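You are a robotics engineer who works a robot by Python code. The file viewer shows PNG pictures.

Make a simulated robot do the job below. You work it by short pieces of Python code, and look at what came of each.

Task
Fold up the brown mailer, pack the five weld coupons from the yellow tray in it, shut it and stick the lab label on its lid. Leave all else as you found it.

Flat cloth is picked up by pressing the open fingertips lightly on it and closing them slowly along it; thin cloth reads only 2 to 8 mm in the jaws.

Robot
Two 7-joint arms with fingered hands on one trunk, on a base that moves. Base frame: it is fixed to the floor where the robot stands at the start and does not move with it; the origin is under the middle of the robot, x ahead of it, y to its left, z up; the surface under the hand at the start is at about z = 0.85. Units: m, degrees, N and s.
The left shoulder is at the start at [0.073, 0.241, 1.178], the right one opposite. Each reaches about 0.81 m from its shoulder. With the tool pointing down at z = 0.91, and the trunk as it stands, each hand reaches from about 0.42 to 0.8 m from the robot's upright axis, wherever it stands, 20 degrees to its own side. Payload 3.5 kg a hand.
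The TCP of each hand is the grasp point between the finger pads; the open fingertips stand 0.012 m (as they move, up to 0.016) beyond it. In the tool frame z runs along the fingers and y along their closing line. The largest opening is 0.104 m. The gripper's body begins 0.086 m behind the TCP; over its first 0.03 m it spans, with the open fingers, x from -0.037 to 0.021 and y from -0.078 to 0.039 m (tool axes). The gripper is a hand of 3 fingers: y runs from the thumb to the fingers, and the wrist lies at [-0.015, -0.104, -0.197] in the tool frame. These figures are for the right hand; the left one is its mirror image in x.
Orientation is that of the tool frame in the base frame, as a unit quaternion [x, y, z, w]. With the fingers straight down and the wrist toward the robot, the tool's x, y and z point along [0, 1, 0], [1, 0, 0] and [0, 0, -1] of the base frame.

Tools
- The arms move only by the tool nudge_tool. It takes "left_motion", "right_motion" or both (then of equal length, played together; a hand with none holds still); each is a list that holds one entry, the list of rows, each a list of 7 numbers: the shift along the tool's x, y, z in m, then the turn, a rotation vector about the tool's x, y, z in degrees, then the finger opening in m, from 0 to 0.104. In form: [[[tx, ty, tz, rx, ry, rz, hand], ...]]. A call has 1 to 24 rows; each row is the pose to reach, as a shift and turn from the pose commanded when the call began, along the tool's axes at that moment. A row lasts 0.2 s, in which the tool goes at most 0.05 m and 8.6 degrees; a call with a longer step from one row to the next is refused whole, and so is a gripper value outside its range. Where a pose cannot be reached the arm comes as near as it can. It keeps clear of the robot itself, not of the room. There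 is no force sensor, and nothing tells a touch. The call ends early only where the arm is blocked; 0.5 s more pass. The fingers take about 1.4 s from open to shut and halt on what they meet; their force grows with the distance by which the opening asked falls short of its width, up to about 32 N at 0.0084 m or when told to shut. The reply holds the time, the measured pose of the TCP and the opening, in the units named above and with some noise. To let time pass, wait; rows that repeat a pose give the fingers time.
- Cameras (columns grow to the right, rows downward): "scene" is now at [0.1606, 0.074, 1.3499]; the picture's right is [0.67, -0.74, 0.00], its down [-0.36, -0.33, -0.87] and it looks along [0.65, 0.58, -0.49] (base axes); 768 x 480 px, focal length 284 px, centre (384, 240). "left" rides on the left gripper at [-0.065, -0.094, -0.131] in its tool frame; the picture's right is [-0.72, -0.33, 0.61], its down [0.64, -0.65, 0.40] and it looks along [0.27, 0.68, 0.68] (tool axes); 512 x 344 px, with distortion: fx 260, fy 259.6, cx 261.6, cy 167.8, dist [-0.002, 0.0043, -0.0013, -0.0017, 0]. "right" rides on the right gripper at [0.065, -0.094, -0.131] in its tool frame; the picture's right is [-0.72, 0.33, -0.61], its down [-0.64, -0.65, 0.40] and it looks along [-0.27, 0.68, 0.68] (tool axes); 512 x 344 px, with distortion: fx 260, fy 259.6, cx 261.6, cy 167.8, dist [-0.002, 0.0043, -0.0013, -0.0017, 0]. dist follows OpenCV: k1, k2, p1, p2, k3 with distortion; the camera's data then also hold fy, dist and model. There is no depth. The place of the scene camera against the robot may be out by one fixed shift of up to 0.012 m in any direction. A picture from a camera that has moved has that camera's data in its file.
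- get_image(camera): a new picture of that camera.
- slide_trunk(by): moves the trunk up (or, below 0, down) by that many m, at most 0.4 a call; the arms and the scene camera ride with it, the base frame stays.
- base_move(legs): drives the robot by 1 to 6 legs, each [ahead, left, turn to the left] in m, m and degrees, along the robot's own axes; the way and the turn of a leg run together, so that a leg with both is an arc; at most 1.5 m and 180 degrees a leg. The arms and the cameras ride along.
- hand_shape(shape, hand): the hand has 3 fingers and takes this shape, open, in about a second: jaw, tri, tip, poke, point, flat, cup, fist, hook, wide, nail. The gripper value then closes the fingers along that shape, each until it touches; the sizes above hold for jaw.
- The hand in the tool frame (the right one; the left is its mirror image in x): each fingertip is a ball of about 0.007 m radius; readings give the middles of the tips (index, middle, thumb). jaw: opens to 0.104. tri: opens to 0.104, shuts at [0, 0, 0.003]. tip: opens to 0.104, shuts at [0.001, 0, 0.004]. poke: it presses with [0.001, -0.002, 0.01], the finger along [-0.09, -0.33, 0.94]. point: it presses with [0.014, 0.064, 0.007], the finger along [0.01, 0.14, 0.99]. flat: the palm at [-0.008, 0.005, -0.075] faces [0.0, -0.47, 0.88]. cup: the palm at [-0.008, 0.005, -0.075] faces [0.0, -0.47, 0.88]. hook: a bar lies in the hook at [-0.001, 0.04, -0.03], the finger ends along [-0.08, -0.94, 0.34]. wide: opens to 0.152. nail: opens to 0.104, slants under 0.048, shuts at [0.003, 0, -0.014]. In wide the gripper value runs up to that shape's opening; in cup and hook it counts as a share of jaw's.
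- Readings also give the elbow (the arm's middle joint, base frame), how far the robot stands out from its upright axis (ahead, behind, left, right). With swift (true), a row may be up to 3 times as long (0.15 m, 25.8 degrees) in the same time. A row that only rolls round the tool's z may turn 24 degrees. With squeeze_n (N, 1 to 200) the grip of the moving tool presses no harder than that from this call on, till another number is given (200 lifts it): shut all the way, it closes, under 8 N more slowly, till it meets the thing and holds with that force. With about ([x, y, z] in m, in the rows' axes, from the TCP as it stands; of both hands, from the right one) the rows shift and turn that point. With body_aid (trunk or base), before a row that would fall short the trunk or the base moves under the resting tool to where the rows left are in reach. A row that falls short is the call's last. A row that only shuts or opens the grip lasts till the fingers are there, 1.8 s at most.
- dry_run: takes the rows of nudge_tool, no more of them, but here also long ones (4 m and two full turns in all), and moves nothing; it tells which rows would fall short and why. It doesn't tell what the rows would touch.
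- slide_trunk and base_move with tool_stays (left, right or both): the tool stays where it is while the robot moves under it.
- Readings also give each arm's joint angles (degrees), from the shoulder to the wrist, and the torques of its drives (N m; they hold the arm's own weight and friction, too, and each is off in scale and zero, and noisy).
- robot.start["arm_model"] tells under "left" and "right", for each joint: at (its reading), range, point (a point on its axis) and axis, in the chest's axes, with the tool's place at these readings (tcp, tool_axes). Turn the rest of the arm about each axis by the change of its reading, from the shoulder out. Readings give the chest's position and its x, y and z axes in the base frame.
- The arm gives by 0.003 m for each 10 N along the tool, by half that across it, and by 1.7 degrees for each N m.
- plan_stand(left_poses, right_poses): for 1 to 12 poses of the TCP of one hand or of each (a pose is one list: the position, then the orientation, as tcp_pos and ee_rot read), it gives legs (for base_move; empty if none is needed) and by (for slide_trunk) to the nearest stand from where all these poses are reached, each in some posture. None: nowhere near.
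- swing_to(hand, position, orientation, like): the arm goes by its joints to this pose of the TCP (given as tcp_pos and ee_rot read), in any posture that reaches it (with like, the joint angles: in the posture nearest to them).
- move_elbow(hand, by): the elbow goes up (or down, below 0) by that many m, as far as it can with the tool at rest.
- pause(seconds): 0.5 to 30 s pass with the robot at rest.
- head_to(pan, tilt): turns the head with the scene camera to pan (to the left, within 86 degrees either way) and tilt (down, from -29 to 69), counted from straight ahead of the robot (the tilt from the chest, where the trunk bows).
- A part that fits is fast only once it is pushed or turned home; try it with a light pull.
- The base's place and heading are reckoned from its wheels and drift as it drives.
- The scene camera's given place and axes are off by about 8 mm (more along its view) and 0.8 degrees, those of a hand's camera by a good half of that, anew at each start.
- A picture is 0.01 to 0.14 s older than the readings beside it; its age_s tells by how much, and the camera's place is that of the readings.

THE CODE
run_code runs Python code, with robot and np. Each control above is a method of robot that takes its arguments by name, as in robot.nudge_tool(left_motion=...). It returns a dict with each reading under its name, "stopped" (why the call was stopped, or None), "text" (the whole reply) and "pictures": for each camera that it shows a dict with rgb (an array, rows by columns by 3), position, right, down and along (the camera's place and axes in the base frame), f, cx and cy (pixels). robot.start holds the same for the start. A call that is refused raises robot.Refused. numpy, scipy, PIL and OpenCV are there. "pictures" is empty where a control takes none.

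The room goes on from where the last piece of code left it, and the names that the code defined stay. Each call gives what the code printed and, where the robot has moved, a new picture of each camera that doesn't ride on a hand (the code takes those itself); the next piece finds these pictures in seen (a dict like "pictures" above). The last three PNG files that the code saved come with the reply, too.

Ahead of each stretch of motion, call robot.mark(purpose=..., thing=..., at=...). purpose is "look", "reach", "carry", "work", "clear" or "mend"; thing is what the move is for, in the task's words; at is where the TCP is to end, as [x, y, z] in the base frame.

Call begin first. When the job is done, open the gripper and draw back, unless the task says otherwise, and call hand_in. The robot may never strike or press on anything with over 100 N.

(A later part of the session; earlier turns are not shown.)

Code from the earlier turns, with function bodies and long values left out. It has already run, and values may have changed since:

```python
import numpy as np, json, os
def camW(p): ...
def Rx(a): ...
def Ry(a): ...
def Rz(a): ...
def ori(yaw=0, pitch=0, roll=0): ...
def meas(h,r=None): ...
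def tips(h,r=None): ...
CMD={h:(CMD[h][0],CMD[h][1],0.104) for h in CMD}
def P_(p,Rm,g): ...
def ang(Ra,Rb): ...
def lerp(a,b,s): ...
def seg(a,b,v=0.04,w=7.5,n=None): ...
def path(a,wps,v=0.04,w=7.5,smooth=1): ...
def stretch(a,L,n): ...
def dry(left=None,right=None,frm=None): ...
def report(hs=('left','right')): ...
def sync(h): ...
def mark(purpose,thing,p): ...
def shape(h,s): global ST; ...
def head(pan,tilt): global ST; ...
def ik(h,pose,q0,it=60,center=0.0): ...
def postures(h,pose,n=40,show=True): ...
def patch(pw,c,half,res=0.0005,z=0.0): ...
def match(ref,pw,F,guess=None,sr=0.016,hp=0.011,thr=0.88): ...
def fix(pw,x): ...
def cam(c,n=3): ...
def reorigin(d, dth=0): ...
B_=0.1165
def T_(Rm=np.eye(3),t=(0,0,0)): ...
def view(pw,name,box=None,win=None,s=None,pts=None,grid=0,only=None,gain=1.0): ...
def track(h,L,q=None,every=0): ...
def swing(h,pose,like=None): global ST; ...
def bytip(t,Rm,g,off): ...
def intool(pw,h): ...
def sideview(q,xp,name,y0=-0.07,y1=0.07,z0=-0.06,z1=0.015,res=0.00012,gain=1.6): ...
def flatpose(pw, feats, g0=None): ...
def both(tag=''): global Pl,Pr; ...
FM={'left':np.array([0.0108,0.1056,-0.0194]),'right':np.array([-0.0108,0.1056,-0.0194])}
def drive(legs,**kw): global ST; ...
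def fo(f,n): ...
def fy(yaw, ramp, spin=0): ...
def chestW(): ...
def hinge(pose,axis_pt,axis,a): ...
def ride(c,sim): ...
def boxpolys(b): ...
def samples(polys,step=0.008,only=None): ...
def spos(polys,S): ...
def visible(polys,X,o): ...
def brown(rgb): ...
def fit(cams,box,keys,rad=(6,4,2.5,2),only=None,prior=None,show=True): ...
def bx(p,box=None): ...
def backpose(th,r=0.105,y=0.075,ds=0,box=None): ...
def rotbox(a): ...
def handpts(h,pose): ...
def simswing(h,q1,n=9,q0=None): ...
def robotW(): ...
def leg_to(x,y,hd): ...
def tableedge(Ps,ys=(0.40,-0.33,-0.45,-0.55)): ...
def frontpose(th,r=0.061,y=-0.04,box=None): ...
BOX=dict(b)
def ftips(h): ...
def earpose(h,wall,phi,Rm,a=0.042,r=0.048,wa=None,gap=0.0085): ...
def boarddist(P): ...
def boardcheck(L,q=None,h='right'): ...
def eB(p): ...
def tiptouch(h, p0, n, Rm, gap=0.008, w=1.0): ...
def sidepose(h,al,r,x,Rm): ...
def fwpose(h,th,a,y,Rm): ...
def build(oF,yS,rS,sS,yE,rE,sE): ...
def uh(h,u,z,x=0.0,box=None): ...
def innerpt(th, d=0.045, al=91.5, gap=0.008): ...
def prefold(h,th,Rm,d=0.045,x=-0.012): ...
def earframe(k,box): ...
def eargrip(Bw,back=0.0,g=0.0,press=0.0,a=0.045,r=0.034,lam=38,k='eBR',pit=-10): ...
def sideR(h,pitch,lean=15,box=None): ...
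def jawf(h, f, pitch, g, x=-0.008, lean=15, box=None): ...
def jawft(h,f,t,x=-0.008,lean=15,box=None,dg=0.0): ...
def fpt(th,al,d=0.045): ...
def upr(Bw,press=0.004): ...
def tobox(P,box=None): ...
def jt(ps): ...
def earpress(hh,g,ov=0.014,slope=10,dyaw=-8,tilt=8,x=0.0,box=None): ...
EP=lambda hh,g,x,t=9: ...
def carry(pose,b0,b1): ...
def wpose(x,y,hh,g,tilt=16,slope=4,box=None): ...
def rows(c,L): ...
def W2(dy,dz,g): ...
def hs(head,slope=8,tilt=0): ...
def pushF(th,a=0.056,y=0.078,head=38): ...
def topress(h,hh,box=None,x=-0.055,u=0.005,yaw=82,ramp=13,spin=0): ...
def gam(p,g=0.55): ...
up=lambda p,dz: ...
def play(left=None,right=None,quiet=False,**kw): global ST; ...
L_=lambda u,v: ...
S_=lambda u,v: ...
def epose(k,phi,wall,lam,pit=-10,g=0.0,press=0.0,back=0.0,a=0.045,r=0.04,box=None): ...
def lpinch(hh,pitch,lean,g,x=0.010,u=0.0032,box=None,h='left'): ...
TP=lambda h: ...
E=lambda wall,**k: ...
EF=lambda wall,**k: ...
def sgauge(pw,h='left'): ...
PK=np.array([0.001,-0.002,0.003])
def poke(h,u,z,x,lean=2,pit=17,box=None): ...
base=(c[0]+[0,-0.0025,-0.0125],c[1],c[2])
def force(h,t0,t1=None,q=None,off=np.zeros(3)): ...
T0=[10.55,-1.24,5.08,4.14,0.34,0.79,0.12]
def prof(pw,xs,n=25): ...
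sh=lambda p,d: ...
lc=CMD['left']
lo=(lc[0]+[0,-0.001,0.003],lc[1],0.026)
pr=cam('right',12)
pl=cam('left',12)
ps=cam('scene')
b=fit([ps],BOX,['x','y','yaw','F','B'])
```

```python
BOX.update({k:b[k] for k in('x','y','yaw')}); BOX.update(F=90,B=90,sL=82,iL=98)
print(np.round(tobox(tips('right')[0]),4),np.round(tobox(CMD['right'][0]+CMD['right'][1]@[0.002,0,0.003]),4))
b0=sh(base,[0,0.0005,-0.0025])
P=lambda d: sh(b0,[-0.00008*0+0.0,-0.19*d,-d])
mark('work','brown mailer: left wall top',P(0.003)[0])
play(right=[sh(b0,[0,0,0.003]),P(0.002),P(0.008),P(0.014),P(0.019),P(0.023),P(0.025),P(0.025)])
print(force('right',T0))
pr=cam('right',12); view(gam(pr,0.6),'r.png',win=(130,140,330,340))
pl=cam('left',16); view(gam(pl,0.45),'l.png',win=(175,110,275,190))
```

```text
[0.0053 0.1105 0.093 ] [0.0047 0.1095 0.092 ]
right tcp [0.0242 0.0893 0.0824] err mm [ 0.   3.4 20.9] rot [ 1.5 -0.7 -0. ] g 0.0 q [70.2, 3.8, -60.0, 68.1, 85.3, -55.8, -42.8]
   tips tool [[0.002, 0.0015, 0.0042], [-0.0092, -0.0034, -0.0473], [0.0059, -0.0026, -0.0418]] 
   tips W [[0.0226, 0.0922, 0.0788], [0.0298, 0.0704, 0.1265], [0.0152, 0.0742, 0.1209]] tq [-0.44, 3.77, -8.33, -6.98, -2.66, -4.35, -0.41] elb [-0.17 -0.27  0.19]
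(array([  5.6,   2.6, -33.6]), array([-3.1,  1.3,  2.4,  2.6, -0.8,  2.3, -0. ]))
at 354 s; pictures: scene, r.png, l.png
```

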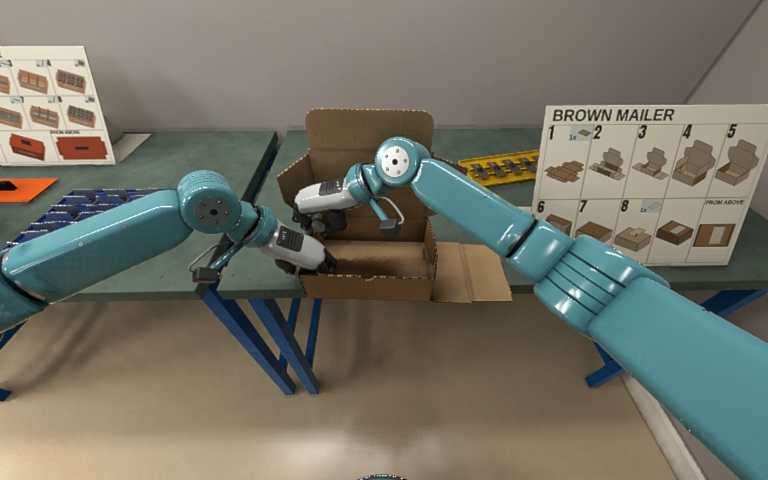

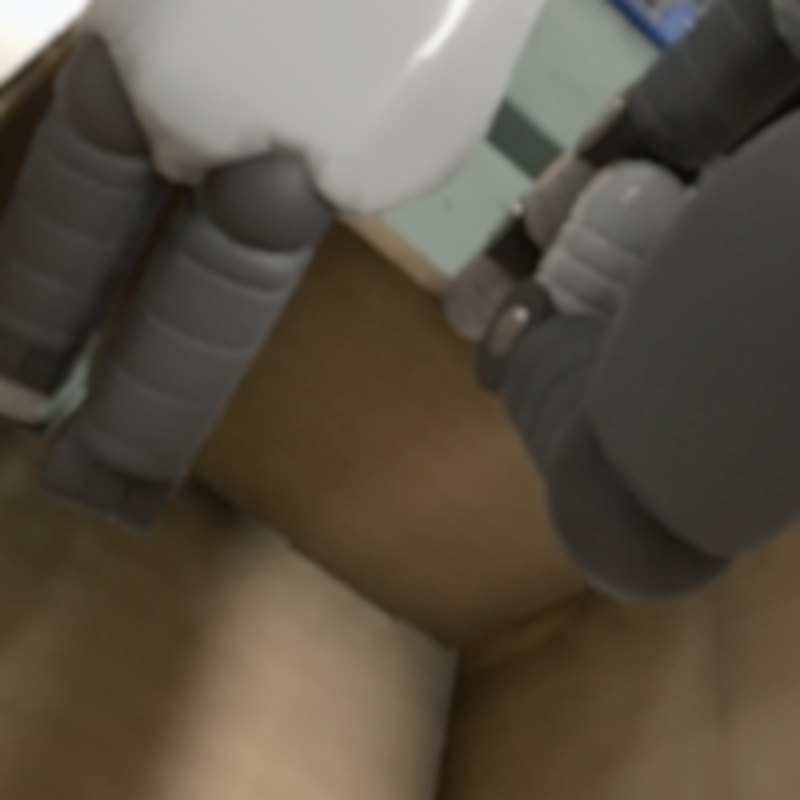

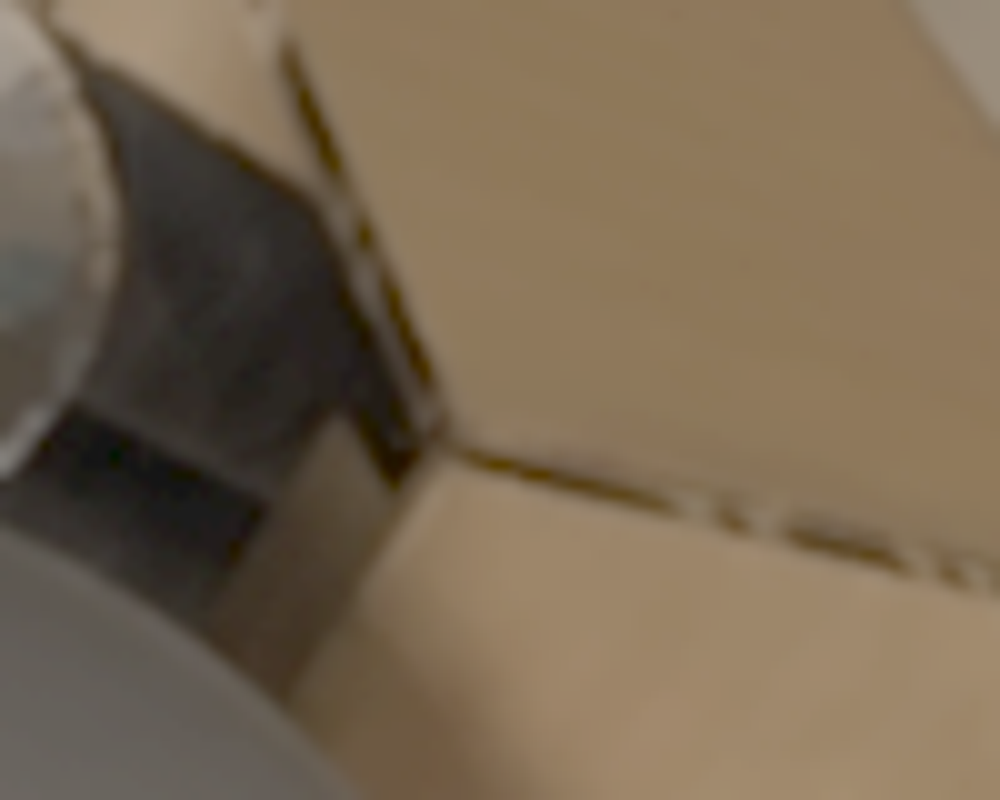

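```python
def lpoke(z,x=0.008,y=0.018,hd=-62,pit=12,box=None):
    box=box or BOX; Rm=ori(box['yaw']+hd,pit); return (bx([x,y,z],box)-Rm@(PK*[-1,1,1]),Rm,0.104)
oS=fy(63,5)
SR=lambda al: sidepose('right',al,0.058,np.interp(al,[0,25,80],[-0.059,-0.057,-0.025]),fy(np.interp(al,[0,90],[63,72]),np.interp(al,[10,90],[5,30])))
FR=FM['right']
c=CMD['right']
Ra=[P(0.016),P(0.006),sh(b0,[0,0,0.006])]
air=(np.array([-0.095,-0.15,0.10]),lerp(c,(c[0],oS,0),0.75)[1],0.104)
Ra+=path(Ra[-1],[(np.array([0.012,0.06,0.115]),lerp(c,air,0.1)[1],0.104),(np.array([-0.05,-0.08,0.115]),lerp(c,air,0.7)[1],0.104),air],v=0.045)
Rb=path(air,[bytip([-0.115,-0.13,0.055],oS,0.104,FR),bytip([-0.105,-0.18,-0.005],oS,0.104,FR),bytip([-0.085,-0.19,-0.026],oS,0.104,FR),sh(SR(-14),[0,0,-0.004])],v=0.04)
Rc=[SR(a) for a in np.r_[-11,np.linspace(-4,91,13)]]
lc=CMD['left']; lair=(bx([-0.025,0.085,0.115]),lerp(lc,lpoke(0.1),0.6)[1],0.03)
La_=[lc]*3+path(lc,[(lc[0]+[-0.008,0,0.04],lc[1],0.03),(lc[0]+[-0.01,0,0.074],lerp(lc,lair,0.4)[1],0.03),lair],v=0.025)
lair=(lair[0],lair[1],0.104)
Lb_=path(lair,[lpoke(0.095,x=0.0,y=0.03),lpoke(0.03),lpoke(0.012)],v=0.03)+[lpoke(0.005),lpoke(-0.001)]
print(len(Ra),len(La_),len(Rb),len(Lb_))
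q=track('right',Ra+Rb+Rc,every=6); track('left',La_+Lb_,every=4)
boardcheck(Ra+Rb+Rc)
for p in Rb+Rc[:4]: print(np.round(p[0]+ftips('right')@p[1].T,3).tolist())
r=dry(left=stretch(lc,La_,len(Ra))+stretch(lair,Lb_,len(Rb)),right=Ra+Rb+Rc)
```

```text
10 9 8 9
   0 [ 70   3 -61  66  85 -56 -43] 0.0 elb [-0.17 -0.27  0.2 ] wr [ 0.02 -0.07  0.23]
   6 [ 63  33 -55 106  81 -55 -22] 0.0 elb [-0.23 -0.42  0.19] wr [-0.06 -0.21  0.27]
   12 [ 28  71 -49 129  88 -24 -34] 0.0001 elb [-0.4  -0.55  0.22] wr [-0.21 -0.35  0.16]
   18 [ 19  62 -43 101 121 -32 -81] 0.0001 elb [-0.41 -0.53  0.18] wr [-0.17 -0.42  0.06]
   24 [ 34  68 -49 109 107 -39 -58] 0.0 elb [-0.38 -0.54  0.22] wr [-0.15 -0.41  0.14]
   30 [ 56  58 -55 109  89 -63 -33] 0.0 elb [-0.31 -0.51  0.22] wr [-0.09 -0.35  0.23]
right end [ 59  56 -56 109  87 -66 -31] worst 0.0002 margin 15.0 elb [-0.3  -0.51  0.22] wr [-0.08 -0.34  0.24]
   0 [ 66  45 -67 104  79 -62 -44] 0.0 elb [-0.22  0.4   0.22] wr [-0.04  0.19  0.23]
   4 [ 70  47 -65 108  81 -66 -41] 0.0 elb [-0.22  0.41  0.23] wr [-0.05  0.19  0.26]
   8 [ 72  45 -60 108  83 -63 -22] 0.0 elb [-0.21  0.4   0.24] wr [-0.04  0.19  0.3 ]
   12 [ 67  36 -62 100  74 -53  -9] 0.0 elb [-0.2   0.36  0.2 ] wr [-0.03  0.14  0.25]
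   16 [ 61  33 -65  93  71 -46 -15] 0.0001 elb [-0.21  0.35  0.18] wr [-0.02  0.14  0.18]
left end [ 61  33 -65  93  71 -45 -16] worst 0.0001 margin 34.1 elb [-0.21  0.35  0.17] wr [-0.02  0.14  0.17]
board clearance wrist,forearm,hand,cam [0.186 0.186 0.121 0.226]
[[-0.093, -0.086, 0.133], [-0.068, -0.084, 0.132], [-0.137, -0.115, 0.139]]
[[-0.109, -0.1, 0.108], [-0.083, -0.099, 0.106], [-0.153, -0.129, 0.113]]
[[-0.124, -0.115, 0.082], [-0.099, -0.114, 0.081], [-0.169, -0.143, 0.088]]
[[-0.135, -0.132, 0.056], [-0.109, -0.133, 0.054], [-0.18, -0.159, 0.061]]
[[-0.135, -0.155, 0.027], [-0.11, -0.155, 0.025], [-0.181, -0.181, 0.032]]
[[-0.126, -0.176, -0.001], [-0.101, -0.176, -0.003], [-0.172, -0.203, 0.004]]
[[-0.109, -0.186, -0.019], [-0.083, -0.186, -0.021], [-0.154, -0.213, -0.014]]
[[-0.083, -0.184, -0.025], [-0.058, -0.184, -0.027], [-0.129, -0.211, -0.02]]
[[-0.084, -0.186, -0.018], [-0.058, -0.186, -0.02], [-0.129, -0.212, -0.013]]
[[-0.084, -0.188, -0.011], [-0.058, -0.188, -0.013], [-0.129, -0.214, -0.006]]
[[-0.083, -0.189, -0.003], [-0.058, -0.189, -0.005], [-0.129, -0.216, 0.002]]
[[-0.083, -0.19, 0.005], [-0.057, -0.189, 0.004], [-0.128, -0.217, 0.011]]
every row is in reach
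left fingertips at the last pose, as now bent (base frame): [[0.192, 0.564, 0.853], [0.204, 0.576, 0.853], [0.167, 0.596, 0.845]]
right fingertips at the last pose, as now bent (base frame): [[0.189, 0.333, 0.889], [0.2, 0.331, 0.94], [0.185, 0.33, 0.934]]
at 354 s; pictures: scene
```

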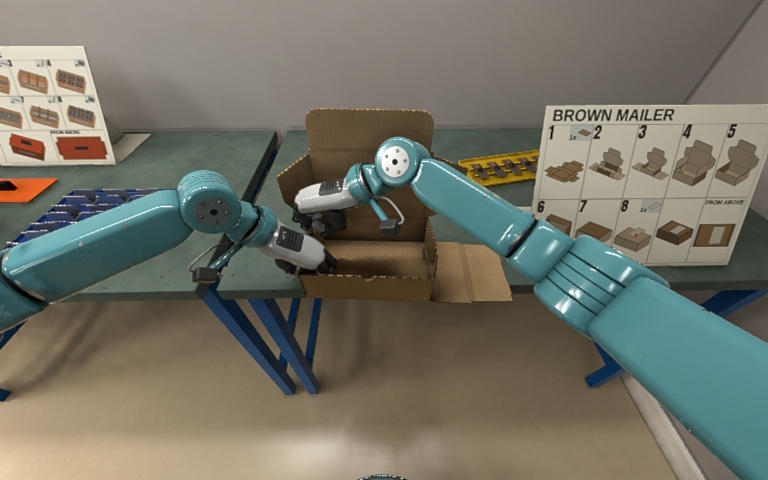

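```python
mark('reach','right side wall of the brown mailer',Rb[-1][0])
play(left=stretch(lc,La_,len(Ra)),right=Ra,quiet=True)
shape('right','flat'); shape('left','poke')
ps=cam('scene'); b=fit([ps],BOX,['x','y','yaw','F','B','eFR','eBR','lid'])
view(gam(ps,0.7),'a.png',box=b,win=(240,80,560,340),pts=list(tips('right'))+list(tips('left')))
if abs(b['x']-BOX['x'])+abs(b['y']-BOX['y'])<0.006 and b['F']>87:
    play(left=Lb_,right=stretch(air,Rb,len(Lb_)))
    ps=cam('scene'); b=fit([ps],b,['x','y','yaw','F','B','eFR','eBR','oR'])
    view(gam(ps,0.7),'s.png',box=b,win=(240,130,600,380),pts=list(tips('right'))+list(tips('left')))
    pr=cam('right'); view(gam(pr,0.7),'r.png',box=b,pts=list(tips('right')))
```

```text
{'x': 0.0104, 'y': -0.0203, 'yaw': -3.7, 'F': 89.6, 'B': 87.5, 'eFR': 92.9, 'eBR': 91.9, 'lid': 4.1} n [468] med 0.32
left tcp [ 0.0217 -0.0035  0.0126] err mm [ 0.1 -2.4 10.2] rot [-0.7 -0.5 -0.1] g 0.0002 q [60.9, 32.7, -64.4, 93.9, 70.6, -45.9, -15.2]
   tips tool [[-0.003, -0.0019, 0.0021], [0.0095, -0.0033, -0.0463], [-0.0066, -0.0029, -0.0406]] 
   tips W [[0.0184, -0.0035, 0.0101], [0.0246, 0.0126, 0.057], [0.0106, 0.0045, 0.0515]] tq [4.55, 3.12, -0.67, -1.3, -0.87, -1.45, -0.26] elb [-0.21  0.35  0.17]
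right tcp [-0.1075 -0.2589 -0.0853] err mm [1.  0.7 0.9] rot [-0.2 -0.1 -0. ] g 0.0 q [18.7, 61.6, -43.0, 100.8, 121.3, -31.3, -82.4]
   tips tool [[0.0112, 0.0931, -0.0209], [-0.0104, 0.1056, -0.02], [0.0415, 0.0566, -0.0475]] 
   tips W [[-0.0824, -0.1846, -0.0297], [-0.0578, -0.1839, -0.0256], [-0.1294, -0.21, -0.0196]] tq [4.13, 6.88, 4.78, 3.92, 0.47, 0.1, 0.12] elb [-0.4  -0.52  0.17]
{'x': 0.0105, 'y': -0.0198, 'yaw': -3.7, 'F': 91.1, 'B': 87.3, 'eFR': 81.3, 'eBR': 101.8, 'oR': 0.7} n [543] med 0.39
at 363 s; pictures: scene, a.png, s.png, r.png
```

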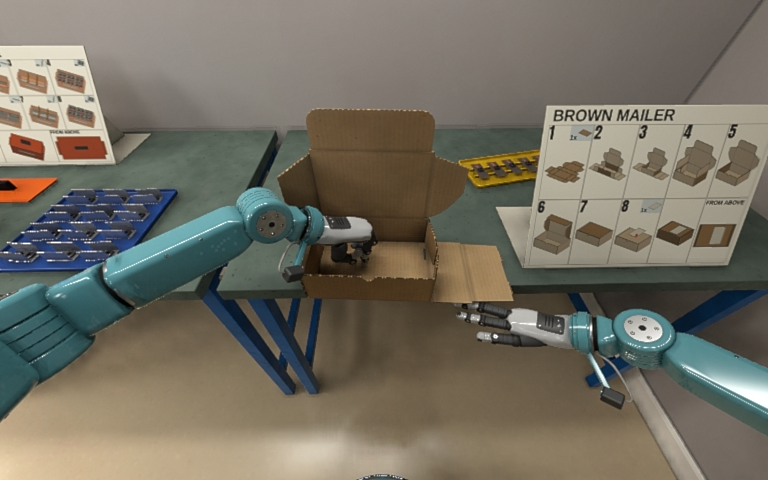

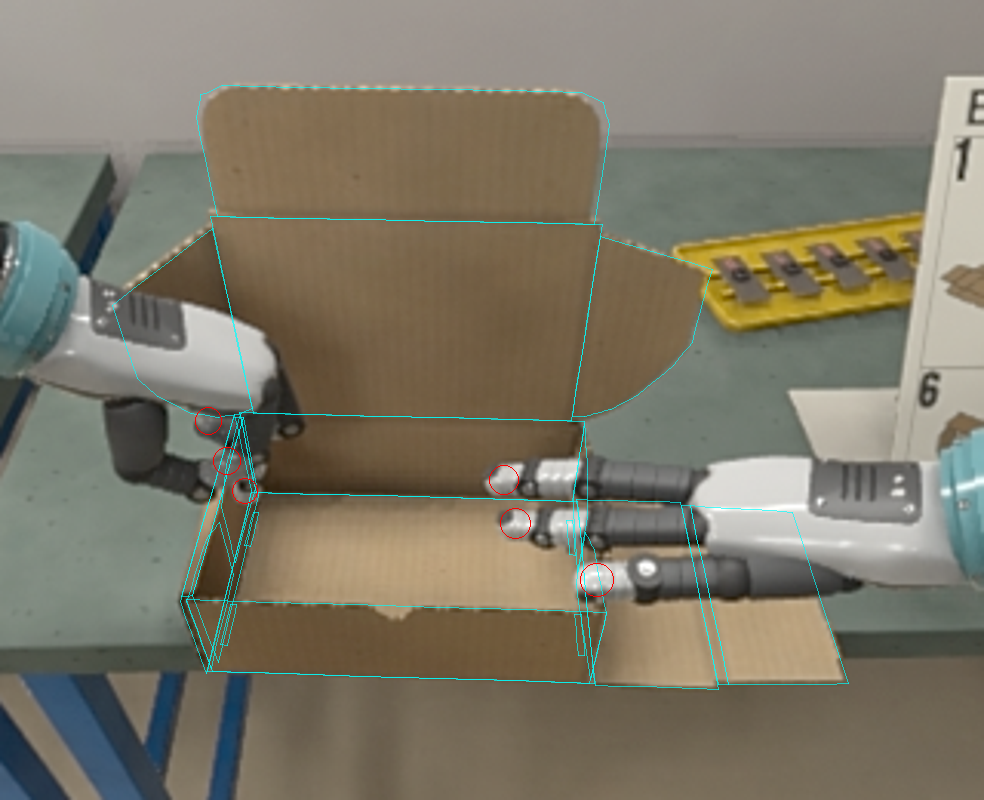

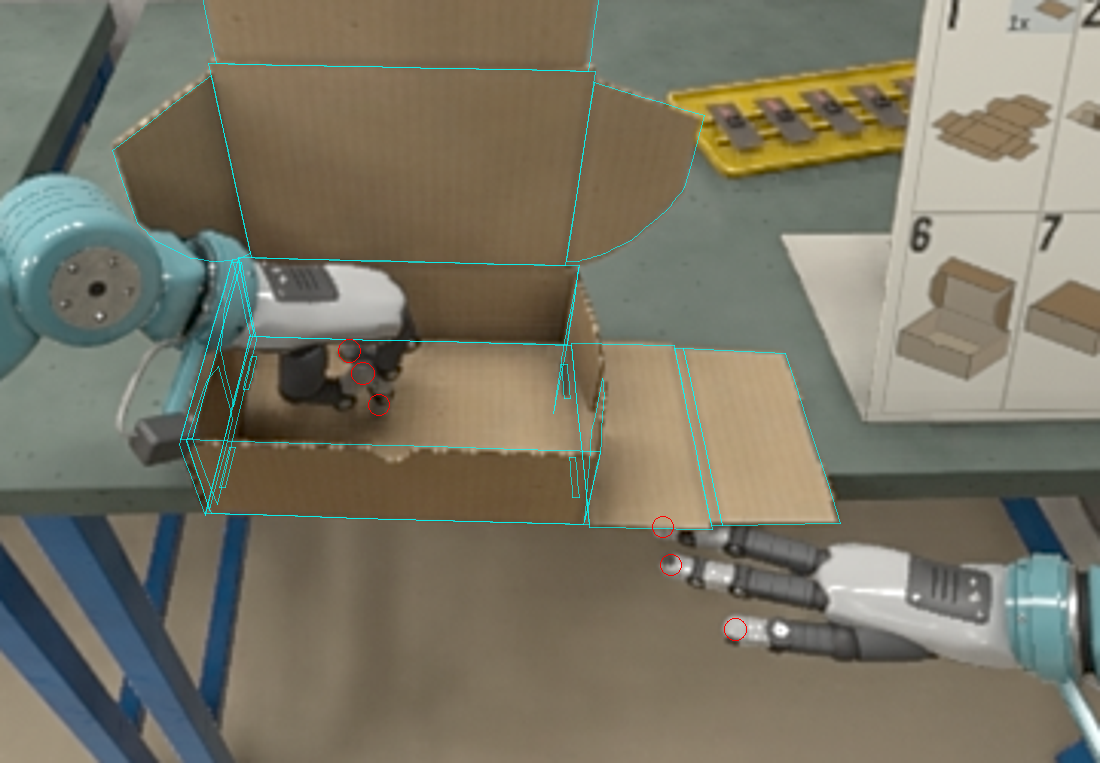

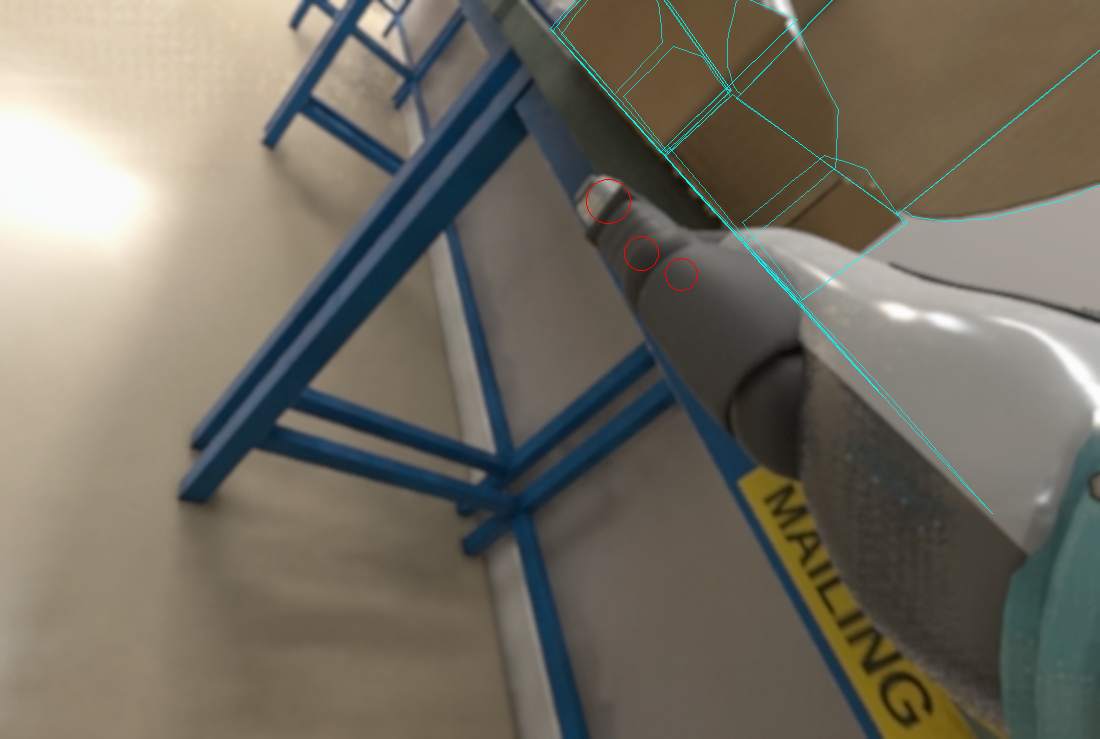

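```python
BOX.update(x=b['x'],y=b['y'],yaw=b['yaw'],F=90,B=89,lid=2,eFR=81,eBR=81)
Rc=[SR(a) for a in np.r_[-11,np.linspace(-4,91,13)]]
mark('work','right side wall of the brown mailer',Rc[-1][0])
play(right=Rc); report(['left'])
ps=cam('scene'); b=fit([ps],dict(BOX,oR=90,eFR=90,eBR=90),['x','y','yaw','F','B','oR','sR'],rad=(8,6,4,2.5,2))
view(gam(ps,0.7),'s.png',box=b,win=(240,100,600,350),pts=list(tips('right'))+list(tips('left')))
pl=cam('left'); view(gam(pl,0.7),'l.png',box=b,pts=list(tips('right')))
pr=cam('right'); view(gam(pr,0.7),'r.png',box=b,pts=list(tips('right')))
```

```text
right tcp [-0.066  -0.2412  0.0443] err mm [-0.4 -1.7  1.3] rot [-0.1 -0.2 -0.2] g 0.0 q [58.6, 56.6, -54.9, 110.0, 87.5, -66.2, -30.8]
   tips tool [[0.0112, 0.0931, -0.0209], [-0.0105, 0.1067, -0.0228], [0.0415, 0.0566, -0.0475]] 
   tips W [[-0.0475, -0.1486, 0.062], [-0.0226, -0.1424, 0.0635], [-0.0875, -0.1729, 0.0896]] tq [8.03, 1.22, 5.9, 3.69, 0.78, 1.68, 0.14] elb [-0.3  -0.51  0.22]
left tcp [ 0.021  -0.0023  0.0122] err mm [-0.6 -1.1  9.8] rot [-0.6 -0.7 -0.2] g 0.0002 q [61.1, 33.0, -64.3, 94.2, 70.6, -46.1, -15.0]
   tips tool [[-0.0025, 0.0001, 0.0023], [0.0095, -0.0033, -0.0463], [-0.0066, -0.0029, -0.0406]] 
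   tips W [[0.019, -0.0039, 0.01], [0.0238, 0.0138, 0.0567], [0.0099, 0.0056, 0.0511]] tq [4.75, 2.48, -0.95, -0.61, -0.76, -1.15, -0.19] elb [-0.2   0.35  0.17]
{'x': 0.0107, 'y': -0.0207, 'yaw': -3.4, 'F': 86.3, 'B': 85.1, 'oR': 95.4, 'sR': -6.6} n [549] med 0.49
at 366 s; pictures: scene, s.png, l.png, r.png
```

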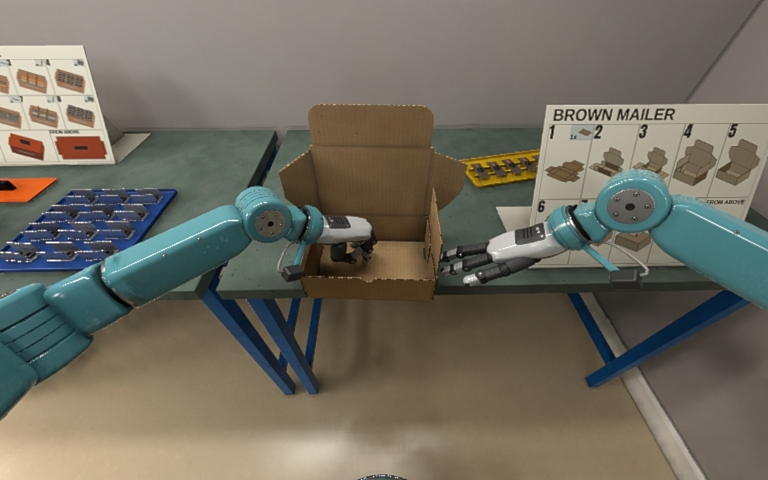

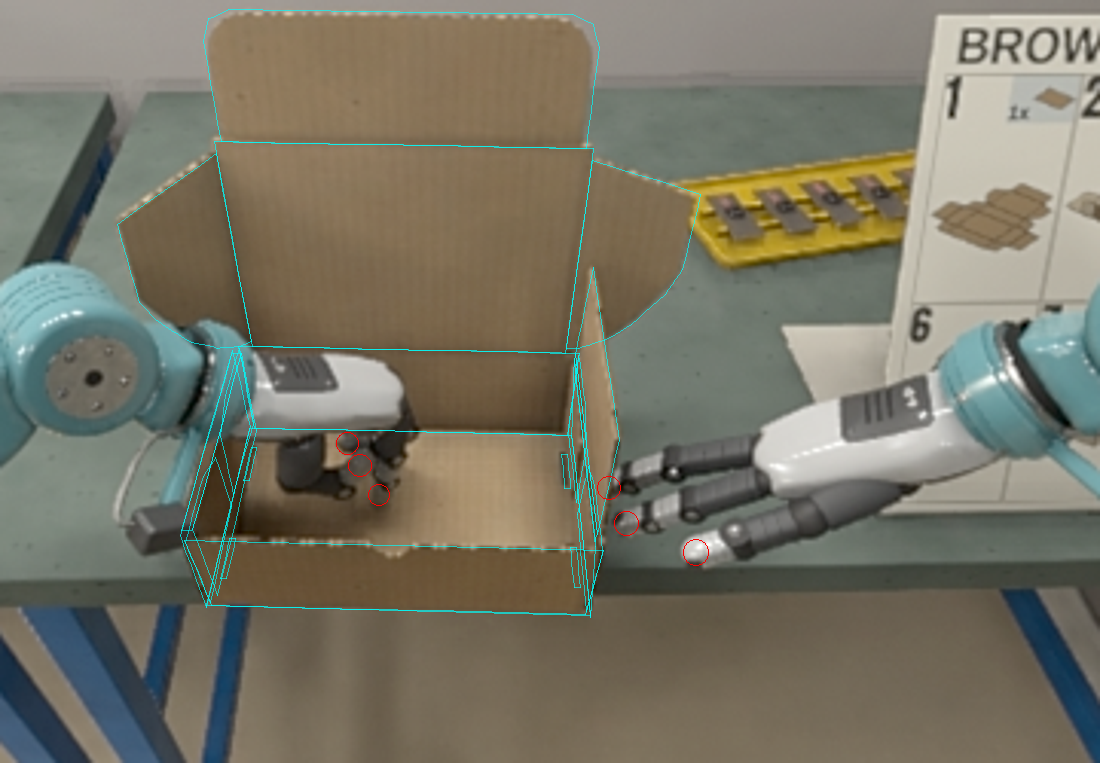

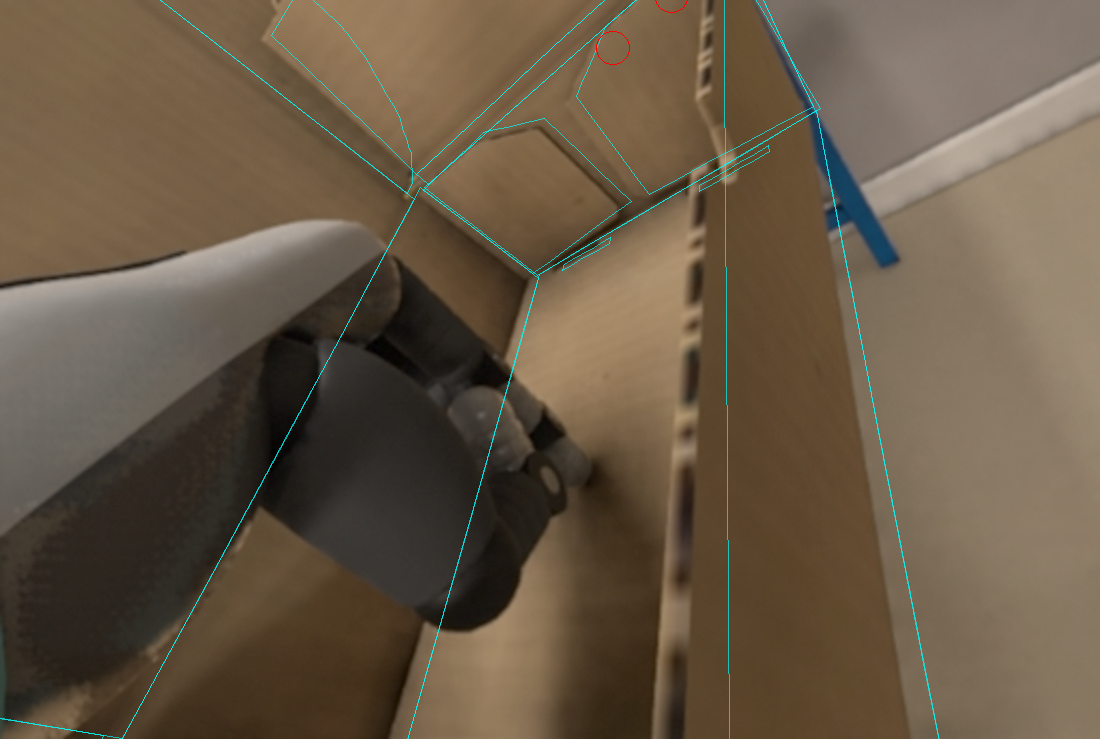

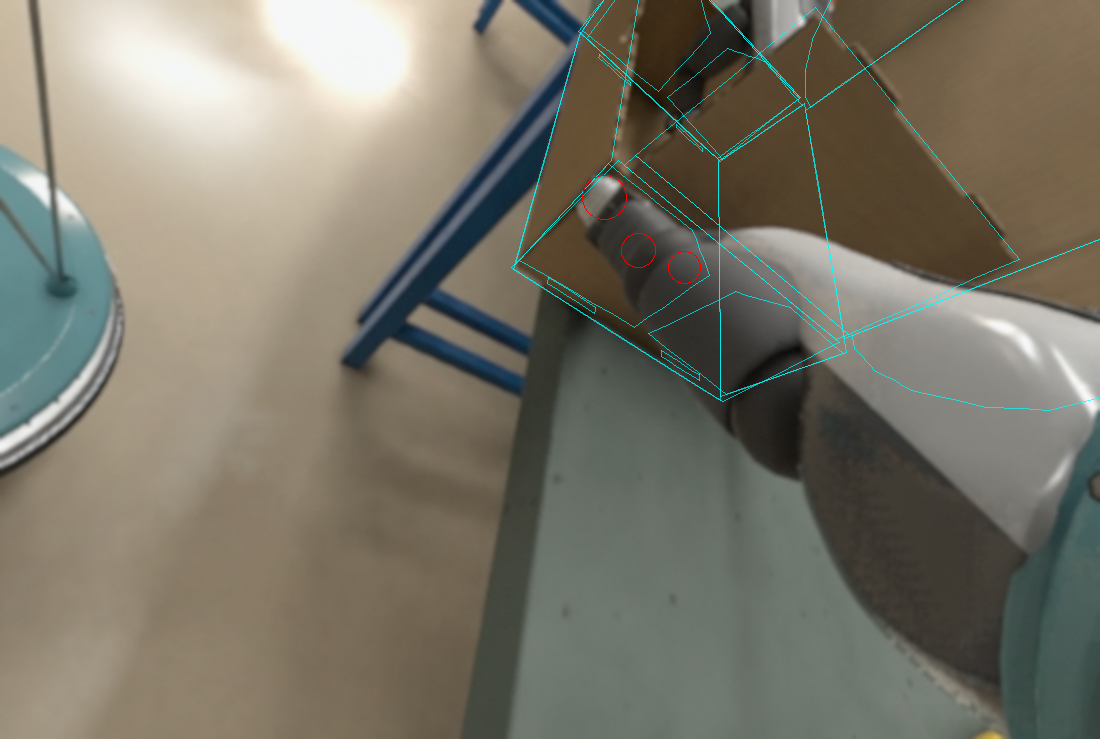

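```python
BOX.update(x=b['x'],y=b['y'],yaw=b['yaw'],F=86.3,B=85.5,oR=91,eFR=90,eBR=90)
oP=lambda th: fy(74,np.interp(th,[0,40,80],[16,16,24]))
L1=seg(CMD['right'],prefold('right',-5,oP(0)),n=3)+[prefold('right',t,oP(t),d=0.047) for t in np.linspace(6,80,8)]
for p in L1: print(np.round(tobox(p[0]+ftips('right')@p[1].T),3).tolist())
track('right',L1); r=dry(right=L1)
if 'every row' in r['text']:
    mark('work','right inner wall of the brown mailer',L1[-1][0])
    play(right=L1)
    ps=cam('scene'); b=fit([ps],dict(BOX,sR=38,iR=42),['x','y','yaw','F','B','oR','iR'],rad=(8,6,4,2.5,2))
    view(gam(ps,0.7),'s.png',box=b,win=(270,170,520,330),pts=list(tips('right')))
    pl=cam('left'); view(gam(pl,0.7),'l.png',pts=list(tips('right')))
    pr=cam('right'); view(gam(pr,0.7),'r.png')
```

```text
[[-0.046, -0.127, 0.087], [-0.021, -0.123, 0.081], [-0.083, -0.159, 0.107]]
[[-0.041, -0.129, 0.108], [-0.016, -0.124, 0.103], [-0.078, -0.163, 0.125]]
[[-0.037, -0.131, 0.129], [-0.012, -0.125, 0.125], [-0.074, -0.167, 0.142]]
[[-0.037, -0.122, 0.132], [-0.012, -0.116, 0.128], [-0.074, -0.157, 0.146]]
[[-0.037, -0.112, 0.131], [-0.012, -0.106, 0.128], [-0.074, -0.148, 0.145]]
[[-0.037, -0.103, 0.129], [-0.012, -0.097, 0.126], [-0.074, -0.139, 0.143]]
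[[-0.037, -0.095, 0.125], [-0.012, -0.089, 0.122], [-0.074, -0.13, 0.139]]
[[-0.037, -0.087, 0.12], [-0.012, -0.081, 0.117], [-0.074, -0.122, 0.135]]
[[-0.036, -0.08, 0.114], [-0.012, -0.074, 0.11], [-0.073, -0.114, 0.131]]
[[-0.036, -0.074, 0.107], [-0.012, -0.069, 0.102], [-0.073, -0.108, 0.125]]
[[-0.036, -0.07, 0.099], [-0.012, -0.065, 0.094], [-0.073, -0.103, 0.119]]
right end [ 62  49 -56 107  88 -65 -29] worst 0.0002 margin 35.3 elb [-0.27 -0.48  0.21] wr [-0.06 -0.3   0.26]
every row is in reach
right fingertips at the last pose, as now bent (base frame): [[0.168, 0.48, 0.945], [0.189, 0.496, 0.948], [0.143, 0.439, 0.968]]
right tcp [-0.0436 -0.1826  0.0691] err mm [ 0.7 -0.5  2.1] rot [ 0.6 -0.4 -0.2] g 0.0 q [61.4, 48.8, -54.5, 107.4, 88.1, -64.7, -29.3]
   tips tool [[0.0119, 0.0929, -0.0212], [-0.0106, 0.1071, -0.0197], [0.0415, 0.0566, -0.0475]] 
   tips W [[-0.0298, -0.0921, 0.098], [-0.0042, -0.0847, 0.0978], [-0.069, -0.1206, 0.121]] tq [6.99, 2.49, 4.31, 1.72, 0.23, 0.14, 0.04] elb [-0.27 -0.48  0.21]
{'x': 0.0106, 'y': -0.021, 'yaw': -3.6, 'F': 87.9, 'B': 85.3, 'oR': 93.7, 'iR': 31.4} n [477] med 0.41
at 369 s; pictures: scene, s.png, l.png, r.png
```

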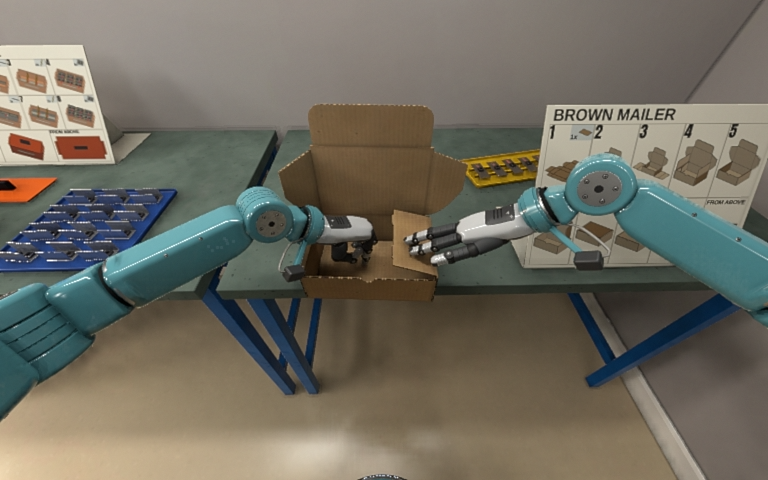

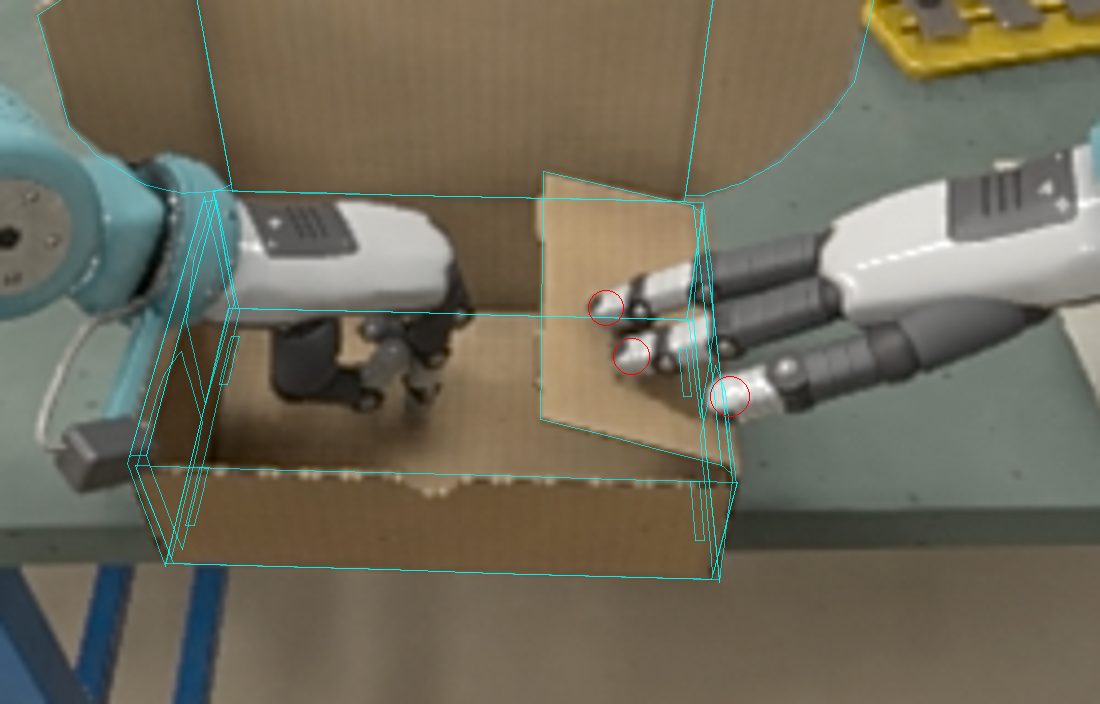

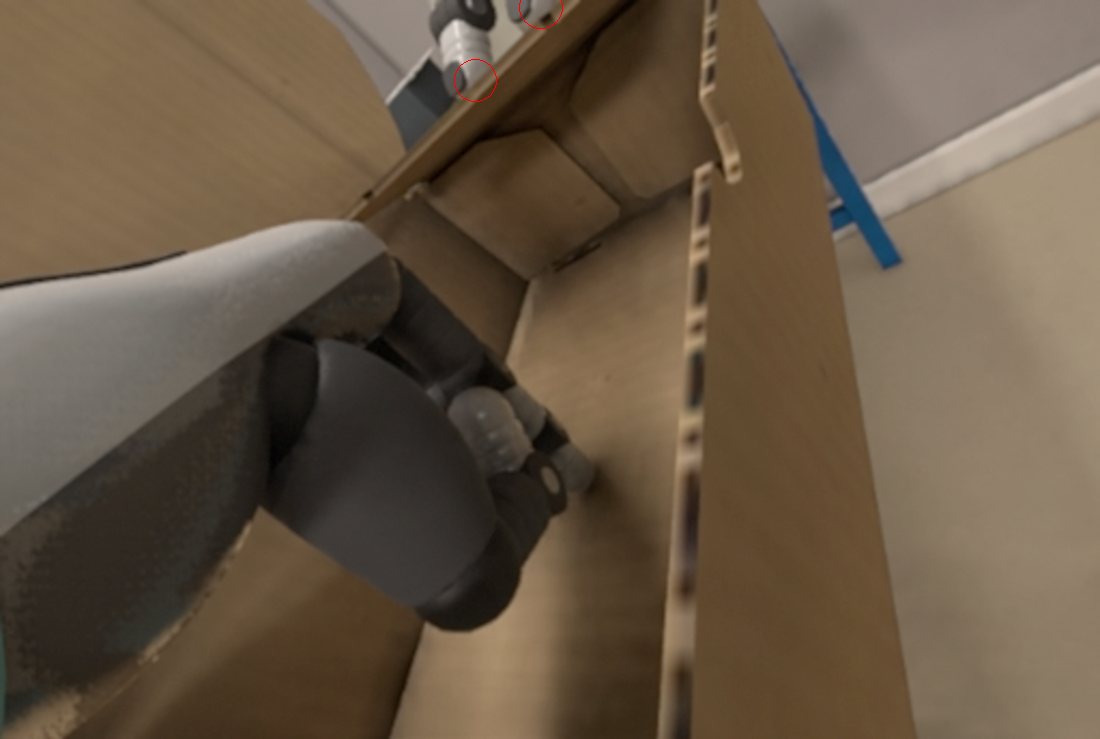

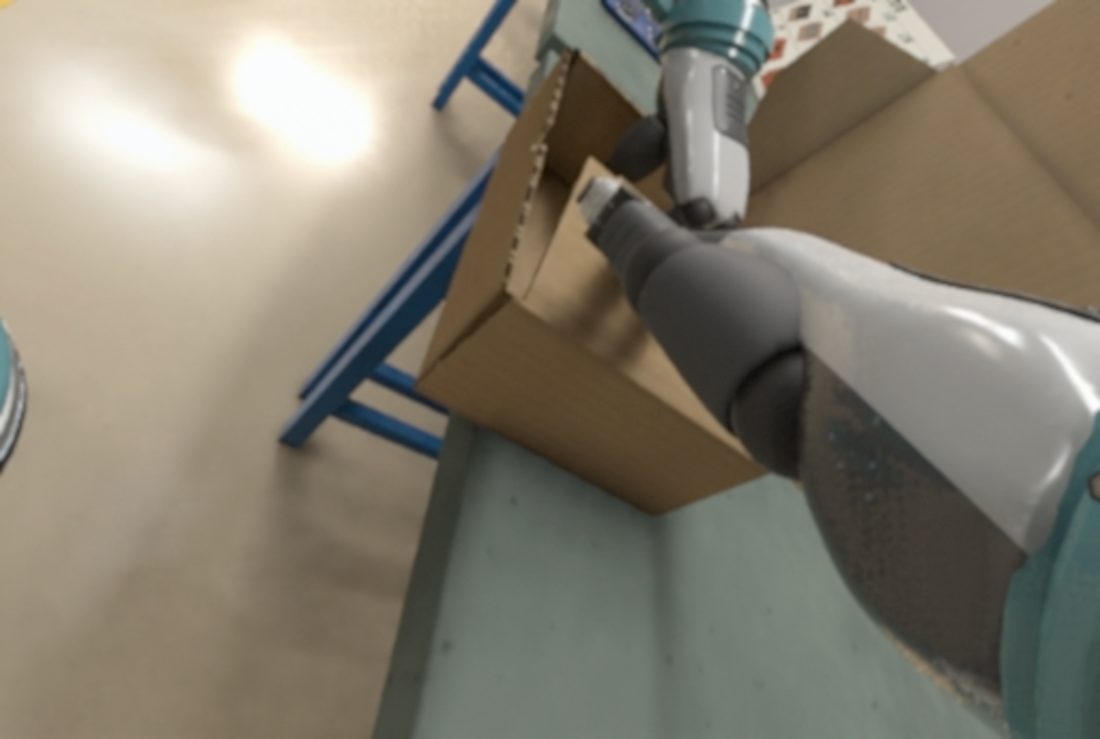

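```python
c=CMD['right']
oJ=sideR('right',28,14)
top=(uh('right',-0.058,0.124,-0.028),oJ,0.104)
Lr=[prefold('right',62,oP(62),d=0.047)]
Lr+=path(Lr[-1],[bytip(uh('right',0.025,0.135,-0.014),lerp(c,top,0.5)[1],0.104,FR),top],v=0.02,w=7)
for p in Lr: print(np.round(tobox(p[0]+ftips('right')@p[1].T)*[1,1,1]+[0,B_,0],3).tolist())
track('right',Lr); boardcheck(Lr); r=dry(right=Lr)
if 'every row' in r['text']:
    mark('reach','right inner wall of the brown mailer',top[0])
    play(right=Lr,quiet=True); shape('right','jaw'); 
    ps=cam('scene'); b=fit([ps],dict(BOX,oR=72,sR=24,iR=24),['x','y','yaw','F','B','oR','iR'],rad=(12,10,8,6,4,2.5,2))
    view(gam(ps,0.7),'s.png',box=b,win=(270,150,560,330),pts=list(tips('right')))
    pl=cam('left'); view(gam(pl,0.7),'l.png',box=b)
    pr=cam('right'); view(gam(pr,0.7),'r.png',box=b)
```

```text
[[-0.036, 0.038, 0.112], [-0.012, 0.044, 0.108], [-0.073, 0.004, 0.129]]
[[-0.037, 0.028, 0.124], [-0.013, 0.035, 0.122], [-0.072, -0.01, 0.136]]
[[-0.04, 0.019, 0.137], [-0.016, 0.028, 0.137], [-0.073, -0.021, 0.144]]
[[-0.044, 0.016, 0.153], [-0.02, 0.026, 0.155], [-0.076, -0.026, 0.156]]
[[-0.05, 0.016, 0.17], [-0.027, 0.027, 0.173], [-0.08, -0.028, 0.169]]
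[[-0.056, 0.015, 0.187], [-0.034, 0.026, 0.192], [-0.084, -0.03, 0.181]]
right end [ 51  52 -40 101 116 -61 -72] worst 0.0 margin 36.5 elb [-0.3  -0.5   0.19] wr [-0.05 -0.38  0.25]
board clearance wrist,forearm,hand,cam [0.181 0.181 0.162 0.196]
every row is in reach
right fingertips at the last pose, as now bent (base frame): [[0.16, 0.447, 1.032], [0.175, 0.465, 1.042], [0.147, 0.395, 1.03]]
{'x': 0.0064, 'y': -0.014, 'yaw': -3.5, 'F': 87.0, 'B': 85.6, 'oR': 53.2, 'iR': 72.4} n [474] med 0.55
at 373 s; pictures: scene, s.png, l.png, r.png
```

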